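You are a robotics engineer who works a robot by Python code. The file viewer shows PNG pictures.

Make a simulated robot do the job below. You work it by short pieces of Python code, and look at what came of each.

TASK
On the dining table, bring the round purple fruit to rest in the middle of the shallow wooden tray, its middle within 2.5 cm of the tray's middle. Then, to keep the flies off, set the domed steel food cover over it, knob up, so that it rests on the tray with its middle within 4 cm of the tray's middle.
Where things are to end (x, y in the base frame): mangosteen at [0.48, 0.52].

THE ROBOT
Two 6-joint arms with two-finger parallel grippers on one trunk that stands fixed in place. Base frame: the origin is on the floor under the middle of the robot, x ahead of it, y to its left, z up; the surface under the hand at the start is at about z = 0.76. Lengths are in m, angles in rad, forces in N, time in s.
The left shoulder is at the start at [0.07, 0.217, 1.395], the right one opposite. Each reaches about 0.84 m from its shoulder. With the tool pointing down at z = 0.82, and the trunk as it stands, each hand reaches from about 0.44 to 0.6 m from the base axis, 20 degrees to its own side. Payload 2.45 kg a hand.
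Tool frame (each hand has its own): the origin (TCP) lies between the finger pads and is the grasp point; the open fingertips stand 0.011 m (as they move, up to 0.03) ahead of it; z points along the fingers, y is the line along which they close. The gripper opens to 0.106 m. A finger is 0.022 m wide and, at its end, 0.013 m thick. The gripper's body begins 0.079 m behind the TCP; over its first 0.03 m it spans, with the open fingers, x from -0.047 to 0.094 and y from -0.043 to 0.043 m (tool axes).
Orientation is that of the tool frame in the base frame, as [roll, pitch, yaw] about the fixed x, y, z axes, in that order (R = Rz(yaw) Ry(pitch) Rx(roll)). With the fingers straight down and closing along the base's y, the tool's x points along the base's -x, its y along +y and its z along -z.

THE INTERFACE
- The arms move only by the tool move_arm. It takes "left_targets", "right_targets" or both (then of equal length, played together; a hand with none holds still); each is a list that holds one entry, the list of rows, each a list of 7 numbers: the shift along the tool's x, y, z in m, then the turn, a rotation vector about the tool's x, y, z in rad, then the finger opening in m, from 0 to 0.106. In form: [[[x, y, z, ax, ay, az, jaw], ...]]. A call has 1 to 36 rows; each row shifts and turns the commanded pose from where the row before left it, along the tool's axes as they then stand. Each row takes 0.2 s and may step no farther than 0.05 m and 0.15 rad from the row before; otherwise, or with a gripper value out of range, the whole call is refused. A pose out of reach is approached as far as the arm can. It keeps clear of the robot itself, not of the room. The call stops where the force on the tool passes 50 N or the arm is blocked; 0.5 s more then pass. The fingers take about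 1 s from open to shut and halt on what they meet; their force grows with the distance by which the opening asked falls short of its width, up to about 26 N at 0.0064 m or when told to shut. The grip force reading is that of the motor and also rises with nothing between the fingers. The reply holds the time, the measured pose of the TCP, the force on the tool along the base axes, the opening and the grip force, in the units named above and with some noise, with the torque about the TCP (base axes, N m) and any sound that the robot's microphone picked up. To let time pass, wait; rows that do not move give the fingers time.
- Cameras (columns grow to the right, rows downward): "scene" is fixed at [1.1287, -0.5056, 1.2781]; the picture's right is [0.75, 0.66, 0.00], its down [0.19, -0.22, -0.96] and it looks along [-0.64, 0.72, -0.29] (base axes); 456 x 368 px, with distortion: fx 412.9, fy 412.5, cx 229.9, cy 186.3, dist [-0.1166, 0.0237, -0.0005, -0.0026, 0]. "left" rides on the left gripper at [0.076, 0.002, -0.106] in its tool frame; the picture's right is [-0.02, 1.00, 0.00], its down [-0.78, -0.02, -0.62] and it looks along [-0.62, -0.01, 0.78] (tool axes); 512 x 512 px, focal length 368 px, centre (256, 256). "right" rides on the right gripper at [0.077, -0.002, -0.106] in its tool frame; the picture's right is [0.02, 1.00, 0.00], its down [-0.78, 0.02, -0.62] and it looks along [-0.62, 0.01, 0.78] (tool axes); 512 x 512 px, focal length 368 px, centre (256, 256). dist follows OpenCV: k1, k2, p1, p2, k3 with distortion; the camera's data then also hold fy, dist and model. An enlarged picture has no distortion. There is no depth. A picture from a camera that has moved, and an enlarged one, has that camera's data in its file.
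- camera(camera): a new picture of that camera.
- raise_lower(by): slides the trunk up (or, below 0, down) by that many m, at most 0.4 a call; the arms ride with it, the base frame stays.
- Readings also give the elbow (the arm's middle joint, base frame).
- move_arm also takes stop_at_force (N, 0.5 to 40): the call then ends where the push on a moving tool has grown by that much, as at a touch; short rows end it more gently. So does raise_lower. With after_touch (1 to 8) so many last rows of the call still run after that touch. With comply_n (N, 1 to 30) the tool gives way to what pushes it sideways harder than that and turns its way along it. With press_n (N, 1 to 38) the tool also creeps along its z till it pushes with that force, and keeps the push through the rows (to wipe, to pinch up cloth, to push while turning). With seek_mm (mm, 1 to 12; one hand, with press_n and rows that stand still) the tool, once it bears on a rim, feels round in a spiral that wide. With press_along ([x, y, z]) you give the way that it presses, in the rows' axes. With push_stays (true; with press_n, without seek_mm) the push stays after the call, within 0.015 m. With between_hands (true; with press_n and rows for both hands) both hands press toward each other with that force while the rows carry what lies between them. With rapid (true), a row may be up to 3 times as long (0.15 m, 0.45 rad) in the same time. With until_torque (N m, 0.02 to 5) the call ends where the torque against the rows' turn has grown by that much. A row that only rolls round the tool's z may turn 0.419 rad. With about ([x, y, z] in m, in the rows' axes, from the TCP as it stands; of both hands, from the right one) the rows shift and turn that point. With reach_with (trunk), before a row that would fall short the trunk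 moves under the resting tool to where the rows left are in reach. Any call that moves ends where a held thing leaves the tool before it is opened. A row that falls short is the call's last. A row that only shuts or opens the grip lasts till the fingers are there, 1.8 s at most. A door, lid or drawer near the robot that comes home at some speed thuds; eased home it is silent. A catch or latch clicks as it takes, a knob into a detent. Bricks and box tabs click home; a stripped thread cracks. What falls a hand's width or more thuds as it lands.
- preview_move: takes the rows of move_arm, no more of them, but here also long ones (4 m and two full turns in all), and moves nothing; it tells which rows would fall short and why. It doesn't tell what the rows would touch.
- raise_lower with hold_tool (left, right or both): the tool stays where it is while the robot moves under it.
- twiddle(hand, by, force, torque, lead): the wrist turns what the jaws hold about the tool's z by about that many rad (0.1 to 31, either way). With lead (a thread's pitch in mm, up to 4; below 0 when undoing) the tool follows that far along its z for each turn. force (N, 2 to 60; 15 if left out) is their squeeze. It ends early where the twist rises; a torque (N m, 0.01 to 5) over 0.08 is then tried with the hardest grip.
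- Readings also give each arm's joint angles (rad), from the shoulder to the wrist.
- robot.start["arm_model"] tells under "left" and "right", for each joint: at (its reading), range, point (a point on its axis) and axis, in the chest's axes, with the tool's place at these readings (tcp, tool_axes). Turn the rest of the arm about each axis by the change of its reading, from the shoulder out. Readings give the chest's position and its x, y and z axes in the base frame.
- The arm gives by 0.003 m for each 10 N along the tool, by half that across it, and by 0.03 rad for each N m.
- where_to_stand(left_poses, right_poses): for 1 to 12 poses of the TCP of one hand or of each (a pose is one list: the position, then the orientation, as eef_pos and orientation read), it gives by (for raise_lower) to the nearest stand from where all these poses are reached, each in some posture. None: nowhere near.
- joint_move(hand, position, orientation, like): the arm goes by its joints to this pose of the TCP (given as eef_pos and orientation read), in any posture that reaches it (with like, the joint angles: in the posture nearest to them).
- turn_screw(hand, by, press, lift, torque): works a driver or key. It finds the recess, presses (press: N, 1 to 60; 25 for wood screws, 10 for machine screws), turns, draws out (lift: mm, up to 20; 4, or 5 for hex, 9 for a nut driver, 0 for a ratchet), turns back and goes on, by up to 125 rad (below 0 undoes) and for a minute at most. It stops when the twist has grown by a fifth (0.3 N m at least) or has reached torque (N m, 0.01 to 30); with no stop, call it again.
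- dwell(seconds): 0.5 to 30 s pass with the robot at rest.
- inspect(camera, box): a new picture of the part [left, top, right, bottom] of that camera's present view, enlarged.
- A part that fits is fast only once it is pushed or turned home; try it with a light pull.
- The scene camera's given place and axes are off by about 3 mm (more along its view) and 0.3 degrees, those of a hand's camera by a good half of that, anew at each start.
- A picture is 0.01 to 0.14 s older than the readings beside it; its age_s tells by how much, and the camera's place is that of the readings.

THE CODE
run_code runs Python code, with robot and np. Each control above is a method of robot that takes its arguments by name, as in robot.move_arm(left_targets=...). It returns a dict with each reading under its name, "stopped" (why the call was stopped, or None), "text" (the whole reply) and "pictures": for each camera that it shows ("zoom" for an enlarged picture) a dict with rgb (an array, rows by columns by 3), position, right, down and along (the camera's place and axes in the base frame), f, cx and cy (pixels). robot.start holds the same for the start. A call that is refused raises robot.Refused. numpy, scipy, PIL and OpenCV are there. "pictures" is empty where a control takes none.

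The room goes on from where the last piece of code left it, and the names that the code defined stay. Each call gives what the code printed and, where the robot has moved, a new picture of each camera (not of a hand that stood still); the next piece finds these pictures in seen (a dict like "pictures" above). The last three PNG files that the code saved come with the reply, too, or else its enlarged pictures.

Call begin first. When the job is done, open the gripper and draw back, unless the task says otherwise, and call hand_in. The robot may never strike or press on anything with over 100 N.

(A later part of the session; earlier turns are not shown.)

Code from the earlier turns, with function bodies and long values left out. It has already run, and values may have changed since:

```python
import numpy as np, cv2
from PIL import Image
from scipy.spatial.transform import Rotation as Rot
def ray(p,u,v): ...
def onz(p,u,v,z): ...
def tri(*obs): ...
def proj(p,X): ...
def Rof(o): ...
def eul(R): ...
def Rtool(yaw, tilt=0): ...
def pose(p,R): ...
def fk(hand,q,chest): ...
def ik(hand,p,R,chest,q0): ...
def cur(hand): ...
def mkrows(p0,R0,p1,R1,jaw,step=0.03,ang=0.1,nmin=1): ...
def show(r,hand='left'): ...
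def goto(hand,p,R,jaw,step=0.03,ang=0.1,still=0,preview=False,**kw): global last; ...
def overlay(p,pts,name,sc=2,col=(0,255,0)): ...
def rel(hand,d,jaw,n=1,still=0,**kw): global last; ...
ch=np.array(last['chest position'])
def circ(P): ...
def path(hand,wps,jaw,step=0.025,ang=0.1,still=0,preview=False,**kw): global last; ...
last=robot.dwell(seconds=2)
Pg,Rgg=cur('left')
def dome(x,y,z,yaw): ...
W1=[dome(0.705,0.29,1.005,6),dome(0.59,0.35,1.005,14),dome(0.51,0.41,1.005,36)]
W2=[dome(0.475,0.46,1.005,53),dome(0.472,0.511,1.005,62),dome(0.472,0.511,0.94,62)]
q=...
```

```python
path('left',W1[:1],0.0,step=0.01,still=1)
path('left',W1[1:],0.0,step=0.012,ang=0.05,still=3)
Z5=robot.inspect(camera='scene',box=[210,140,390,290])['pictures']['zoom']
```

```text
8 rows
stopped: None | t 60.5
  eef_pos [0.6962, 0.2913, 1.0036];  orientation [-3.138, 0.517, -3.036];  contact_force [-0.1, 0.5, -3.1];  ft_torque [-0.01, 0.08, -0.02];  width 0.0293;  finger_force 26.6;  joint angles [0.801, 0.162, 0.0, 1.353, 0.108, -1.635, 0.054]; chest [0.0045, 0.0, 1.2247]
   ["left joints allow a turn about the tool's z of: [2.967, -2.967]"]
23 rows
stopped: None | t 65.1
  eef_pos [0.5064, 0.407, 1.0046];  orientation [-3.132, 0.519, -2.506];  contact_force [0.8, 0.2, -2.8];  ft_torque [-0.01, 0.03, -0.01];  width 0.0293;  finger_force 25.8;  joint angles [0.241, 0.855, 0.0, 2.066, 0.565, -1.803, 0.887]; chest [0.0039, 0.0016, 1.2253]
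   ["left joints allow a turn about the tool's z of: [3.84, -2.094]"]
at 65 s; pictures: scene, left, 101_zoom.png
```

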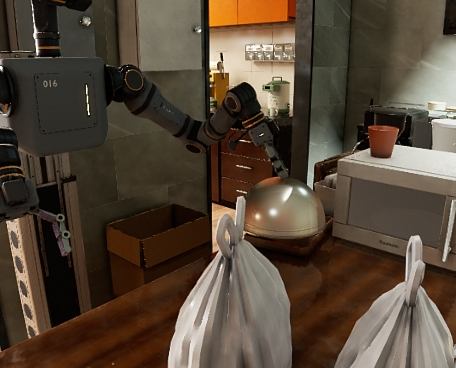

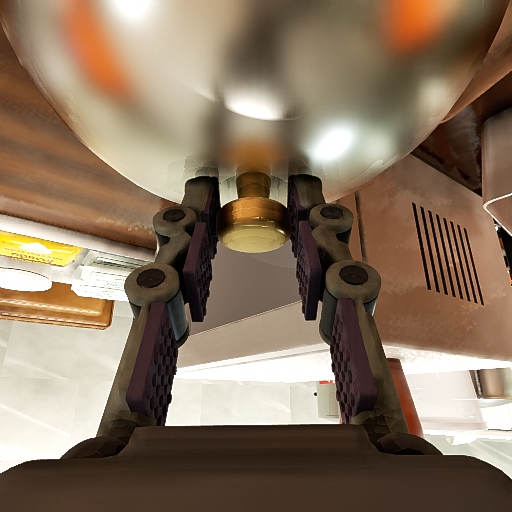

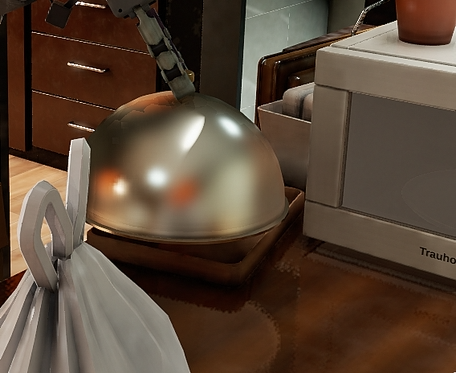

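```python
path('left',W2[:2],0.0,step=0.01,ang=0.05,still=3,stop_at_force=6)
Z6=robot.inspect(camera='scene',box=[235,150,355,265])['pictures']['zoom']
p,R=cur('left');C=p+R@(Rgg.T@(np.array([0.7107,0.2885,0.76])-Pg));print('rim centre',C)
overlay(Z6,[[C[0]+0.13*np.cos(a),C[1]+0.13*np.sin(a),C[2]] for a in np.linspace(0,6.28,80)]+[[0.481+0.028*np.cos(a)*0.748,0.52+0.028*np.cos(a)*0.663,0.787+0.028*np.sin(a)] for a in np.linspace(0,6.28,24)],'a.png')
```

```text
16 rows
stopped: None | t 70.7
  eef_pos [0.4687, 0.5053, 1.0056];  orientation [-3.135, 0.518, -2.063];  contact_force [0.8, 0.0, -2.8];  ft_torque [-0.04, -0.01, 0.0];  width 0.0293;  finger_force 25.9;  joint angles [0.094, 1.258, 0.0, 1.958, 0.796, -1.684, 1.37]; chest [0.0035, 0.0021, 1.2253]
   ["left joints allow a turn about the tool's z of: [4.363, -1.571]"]
rim centre [0.4726 0.5102 0.8459]
at 71 s; pictures: scene, left, a.png
```

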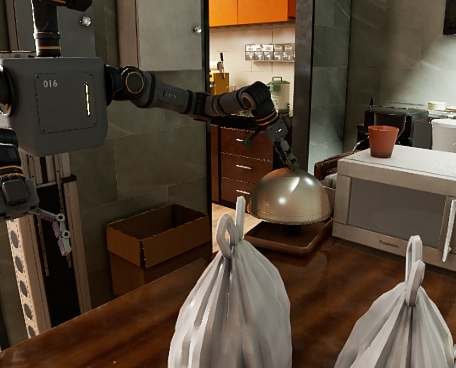

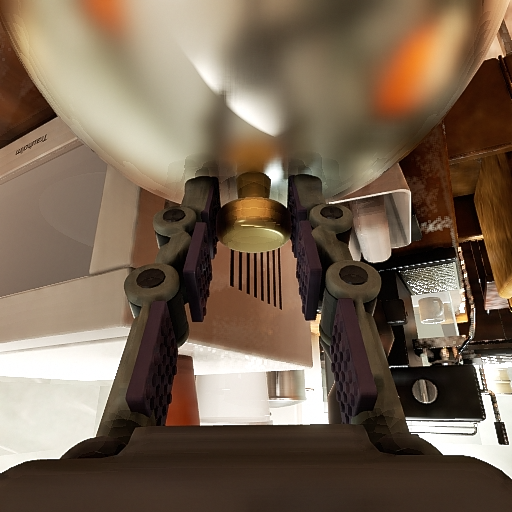

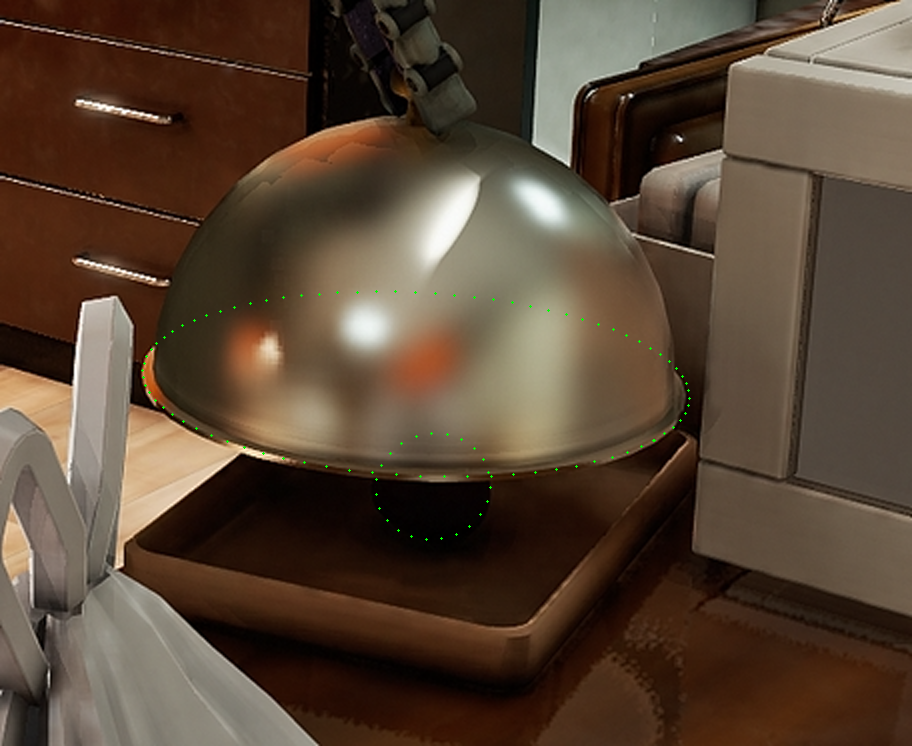

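```python
rel('left',[0,0,-0.046],0.0,n=8,still=3,stop_at_force=4)
rel('left',[0,0,-0.022],0.0,n=20,stop_at_force=3.0)
last=robot.dwell(seconds=1);show(last);print([l for l in last['text'].split('\n') if 'left_mean' in l])
Z6=robot.inspect(camera='scene',box=[235,155,355,270])['pictures']['zoom']
p,R=cur('left');C=p+R@(Rgg.T@(np.array([0.7107,0.2885,0.76])-Pg));print('rim centre',C)
overlay(Z6,[[C[0]+0.13*np.cos(a),C[1]+0.13*np.sin(a),C[2]] for a in np.linspace(0,6.28,80)],'a.png')
```

```text
stopped: None | t 73.3
  eef_pos [0.469, 0.5063, 0.9569];  orientation [-3.135, 0.516, -2.063];  contact_force [-0.1, -0.2, -2.8];  ft_torque [-0.04, 0.02, 0.02];  width 0.0293;  finger_force 26.0;  joint angles [0.024, 1.154, 0.0, 1.929, 0.674, -1.628, 1.351]; chest [0.0035, 0.0021, 1.2253]
   ["left joints allow a turn about the tool's z of: [4.363, -1.571]"]
stopped: stopped in row 12 (left hand): the force on the tool changed by as much as was asked; the commanded pose now lies on the row's line, as far along as the tool got | t 76.2
  eef_pos [0.4687, 0.5063, 0.949];  orientation [-3.137, 0.519, -2.063];  contact_force [-0.7, 0.7, -0.4];  ft_torque [0.12, 0.09, 0.0];  width 0.0293;  finger_force 25.5;  joint angles [0.021, 1.124, 0.0, 1.92, 0.642, -1.625, 1.337]; chest [0.0023, 0.0004, 1.2246]
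   ["left joints allow a turn about the tool's z of: [4.189, -1.571]", "stopped in row 12 (left hand): the force on the tool changed by as much as was asked; the commanded pose now lies on the row's line, as far along as the tool got"]
stopped: None | t 77.2
  eef_pos [0.4691, 0.5064, 0.949];  orientation [-3.136, 0.519, -2.063];  contact_force [0.3, -0.3, -2.3];  ft_torque [0.09, 0.04, -0.04];  width 0.0293;  finger_force 25.9;  joint angles [0.024, 1.119, 0.0, 1.918, 0.639, -1.628, 1.333]; chest [0.0023, 0.0005, 1.2246]
['left_mean force: [-0.37, -0.12, -1.87]']
rim centre [0.473  0.5116 0.7893]
at 77 s; pictures: scene, left, a.png
```

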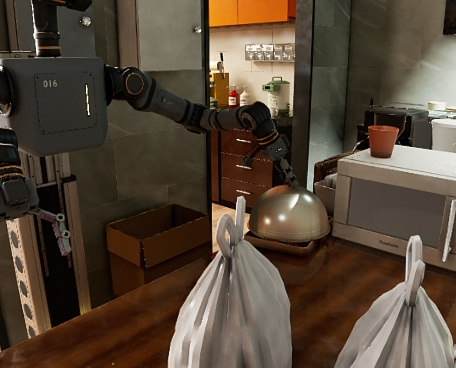

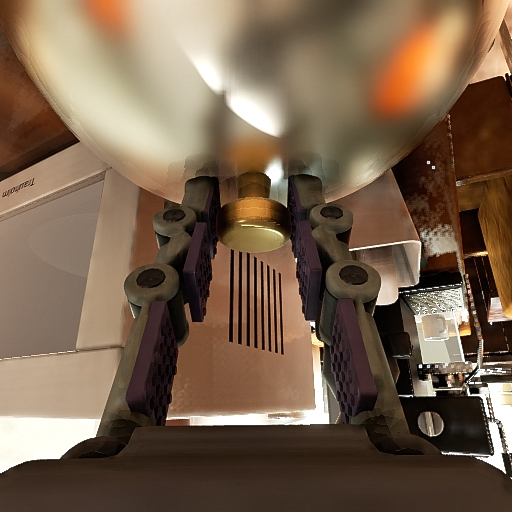

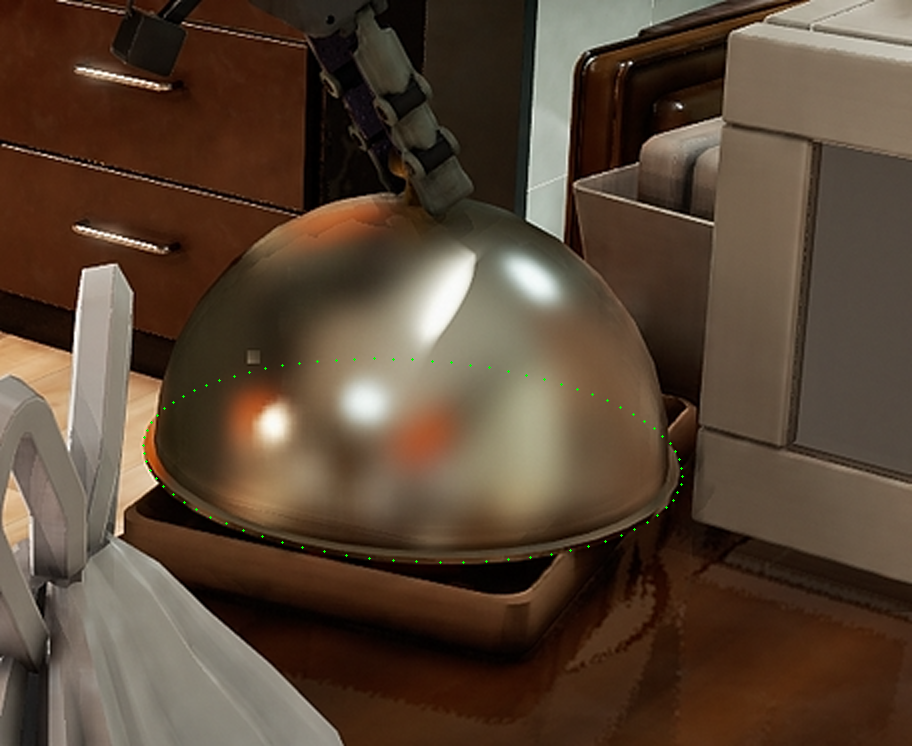

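```python
for i in range(4):
    rel('left',[0,0,-0.0008],0.0,n=2,still=4)
    mf=last['left_mean force'];print(mf)
    if mf[2]>-0.5: break
```

```text
stopped: None | t 78.4
  eef_pos [0.4685, 0.5063, 0.949];  orientation [-3.138, 0.52, -2.064];  contact_force [0.8, 0.4, 1.6];  ft_torque [0.14, 0.04, -0.04];  width 0.0293;  finger_force 25.9;  joint angles [0.017, 1.127, 0.0, 1.92, 0.644, -1.621, 1.339]; chest [0.0022, 0.0002, 1.2246]
   ["left joints allow a turn about the tool's z of: [4.189, -1.571]"]
[0.57, 0.17, 0.37]
at 78 s; pictures: scene
```

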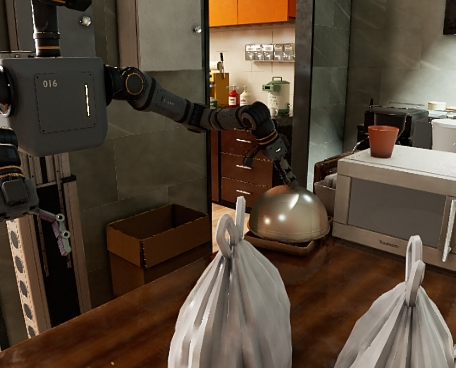

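```python
rel('left',[0,0,0],0.036,still=2)
rel('left',[0,0,0],0.065,still=3)
p,R=cur('left')
rel('left',-0.06*R[:,2],0.065,n=6,still=2)
L8=robot.camera(camera='left')['pictures']['left']
Z7=robot.inspect(camera='scene',box=[235,155,355,270])['pictures']['zoom']
Image.fromarray(Z7['rgb']).resize((912,746),Image.LANCZOS).save('a.png')
```

```text
stopped: None | t 80.0
  eef_pos [0.4685, 0.5062, 0.9487];  orientation [-3.139, 0.517, -2.065];  contact_force [-0.7, 0.4, 1.1];  ft_torque [0.04, 0.02, 0.05];  width 0.0364;  finger_force 0.0;  joint angles [0.021, 1.122, 0.0, 1.918, 0.642, -1.625, 1.335]; chest [0.0021, 0.0002, 1.2246]
   ["left joints allow a turn about the tool's z of: [4.363, -1.571]"]
stopped: None | t 81.4
  eef_pos [0.4686, 0.5068, 0.9493];  orientation [-3.141, 0.515, -2.065];  contact_force [-0.5, -0.2, -0.3];  ft_torque [0.03, 0.0, 0.02];  width 0.0652;  finger_force 0.0;  joint angles [0.023, 1.124, 0.0, 1.916, 0.646, -1.627, 1.333]; chest [0.0021, 0.0002, 1.2246]
   ["left joints allow a turn about the tool's z of: [4.363, -1.571]"]
stopped: None | t 83.4
  eef_pos [0.4547, 0.4802, 1.0009];  orientation [-3.141, 0.515, -2.065];  contact_force [0.0, -0.6, 0.7];  ft_torque [-0.03, 0.02, 0.02];  width 0.0652;  finger_force 0.1;  joint angles [0.033, 1.304, 0.0, 2.051, 0.827, -1.686, 1.473]; chest [0.0021, 0.0003, 1.2246]
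   ["left joints allow a turn about the tool's z of: [4.363, -1.396]"]
at 83 s; pictures: scene, left, a.png
```

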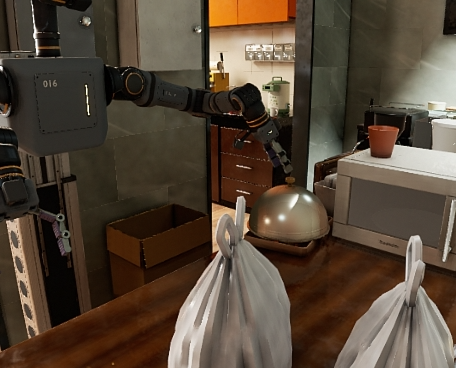

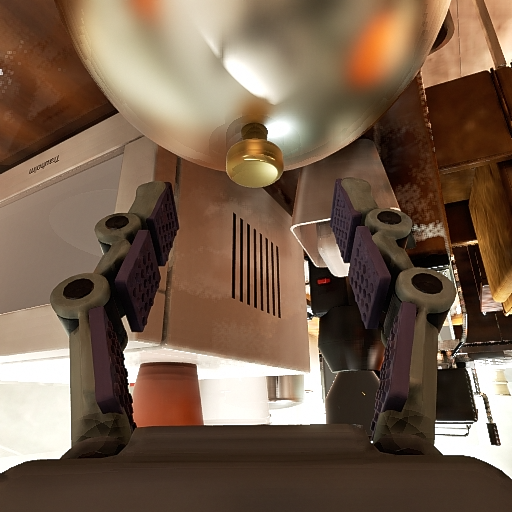

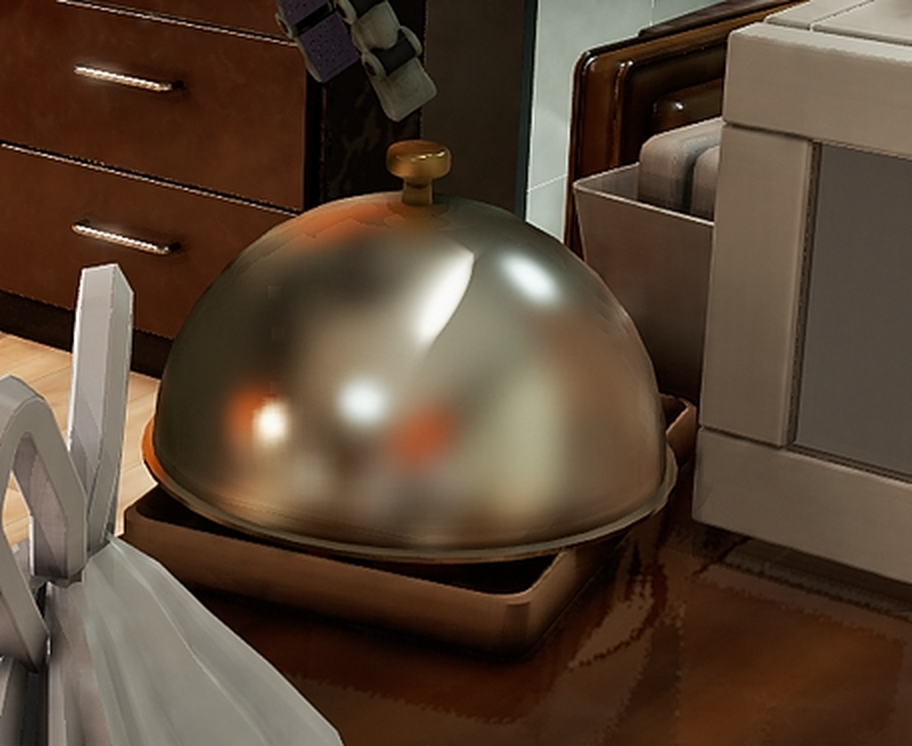

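```python
print('knob',tri((L8,254.5,171),(Z7,210,74.5)))
last=robot.raise_lower(by=0.17);show(last)
rel('left',[0,0,0],0.106,still=2)
goto('left',[0.44,0.45,1.13],Rtool(62,5),0.106,preview=True)
```

```text
knob (array([0.4717, 0.512 , 0.9434]), [0.0012, 0.0012])
stopped: None | t 86.1
  eef_pos [0.4541, 0.4803, 1.1695];  orientation [-3.141, 0.515, -2.065];  contact_force [-0.2, -0.4, -0.7];  ft_torque [-0.03, 0.0, -0.01];  width 0.0652;  finger_force 0.1;  joint angles [0.033, 1.306, 0.0, 2.051, 0.829, -1.686, 1.475]; chest [0.003, 0.0006, 1.3936]
stopped: None | t 87.4
  eef_pos [0.4538, 0.4798, 1.1696];  orientation [-3.138, 0.523, -2.064];  contact_force [0.1, -0.2, -0.1];  ft_torque [-0.01, -0.01, -0.03];  width 0.1053;  finger_force 0.2;  joint angles [0.03, 1.307, 0.0, 2.056, 0.824, -1.684, 1.48]; chest [0.0026, 0.0005, 1.3936]
   ["left joints allow a turn about the tool's z of: [4.363, -1.396]"]
every row is in reach
at 87 s; pictures: scene, right, left
```

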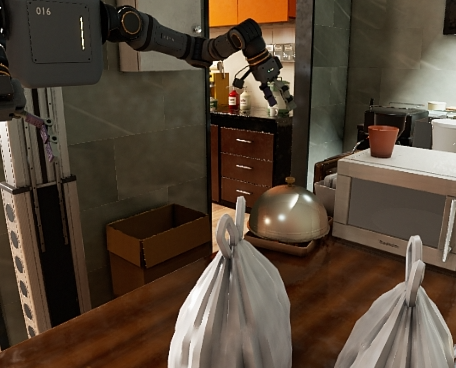

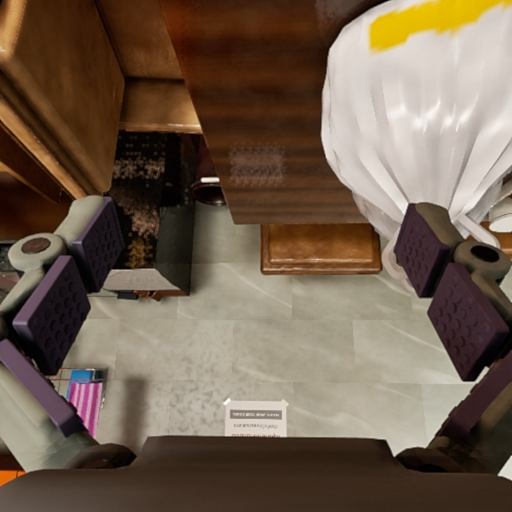

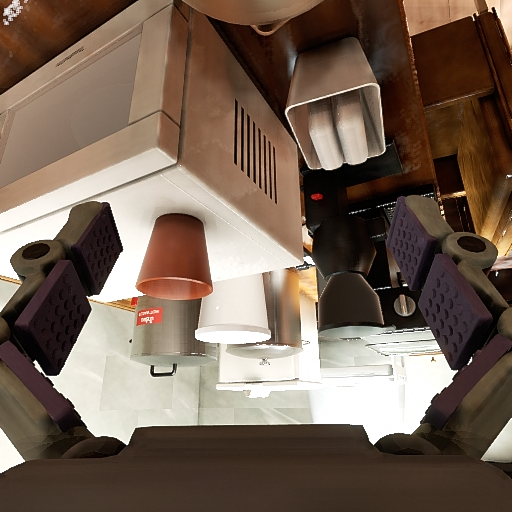

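```python
goto('left',[0.44,0.45,1.13],Rtool(62,5),0.106,step=0.02,ang=0.07)
last=robot.dwell(seconds=3)
L9=robot.camera(camera='left')['pictures']['left']
a=np.radians(12);A=np.array([[np.cos(a),-np.sin(a)],[np.sin(a),np.cos(a)]])
pts=[]
for t in np.linspace(-1,1,30):
    for l in ([0.098,0.14*t],[-0.098,0.14*t],[0.098*t,0.14],[0.098*t,-0.14]):
        pts.append(list(A@l+[0.481,0.517])+[0.788])
pts+=[[0.4717,0.512,0.9434]]
overlay(L9,pts,'a.png')
Z8=robot.inspect(camera='scene',box=[235,155,355,270])['pictures']['zoom']
Image.fromarray(Z8['rgb']).resize((912,746),Image.LANCZOS).save('b.png')
```

```text
stopped: None | t 89.5
  eef_pos [0.4408, 0.4497, 1.1305];  orientation [-3.14, 0.082, -2.058];  contact_force [0.2, -0.7, 0.5];  ft_torque [-0.03, -0.03, -0.03];  width 0.1053;  finger_force 0.0;  joint angles [0.152, 1.138, 0.0, 1.845, 1.108, -1.81, 1.321]; chest [0.0026, 0.0005, 1.3936]
   ["left joints allow a turn about the tool's z of: [4.189, -1.571]"]
at 92 s; pictures: scene, left, a.png, b.png
```

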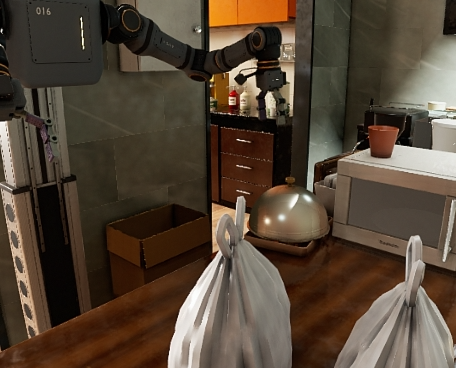

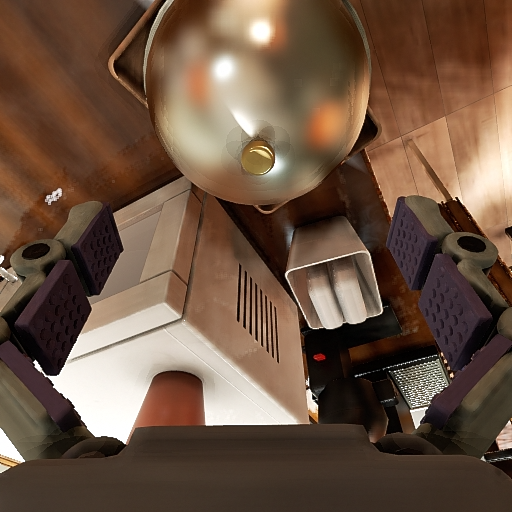

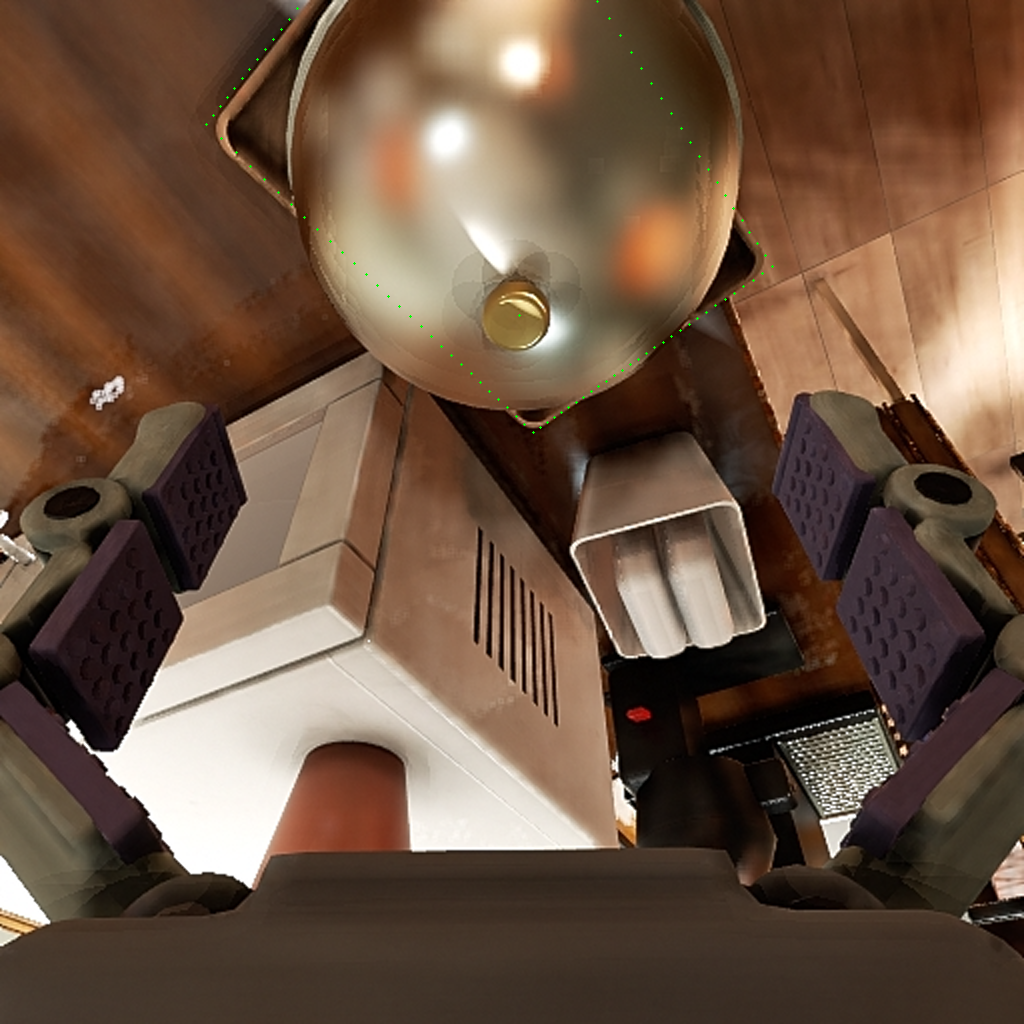

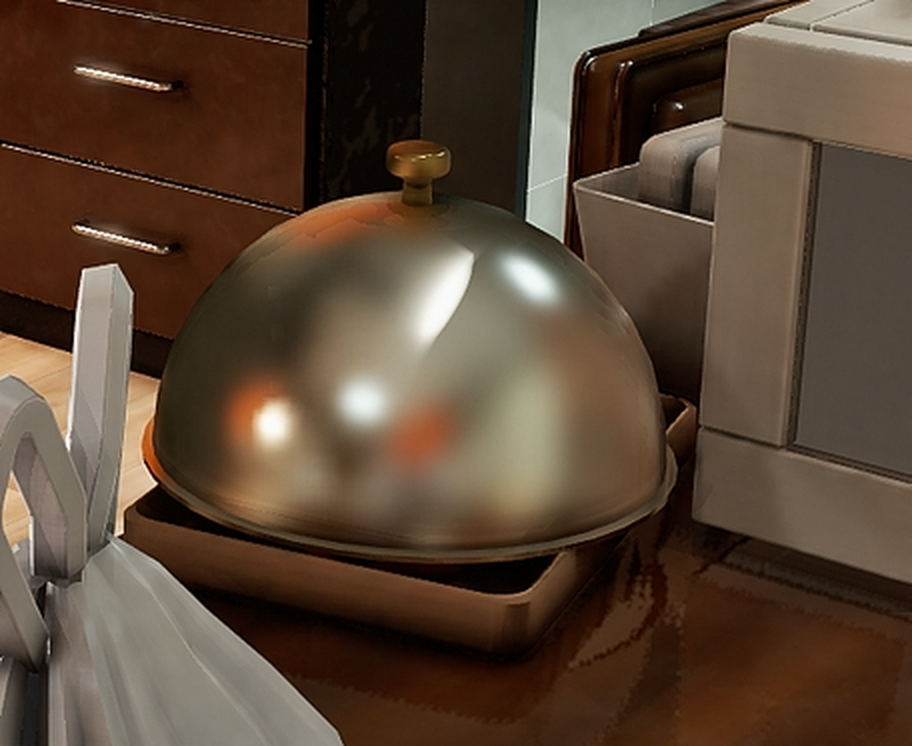

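Request:
hand_in()

```text
Handed in.
```

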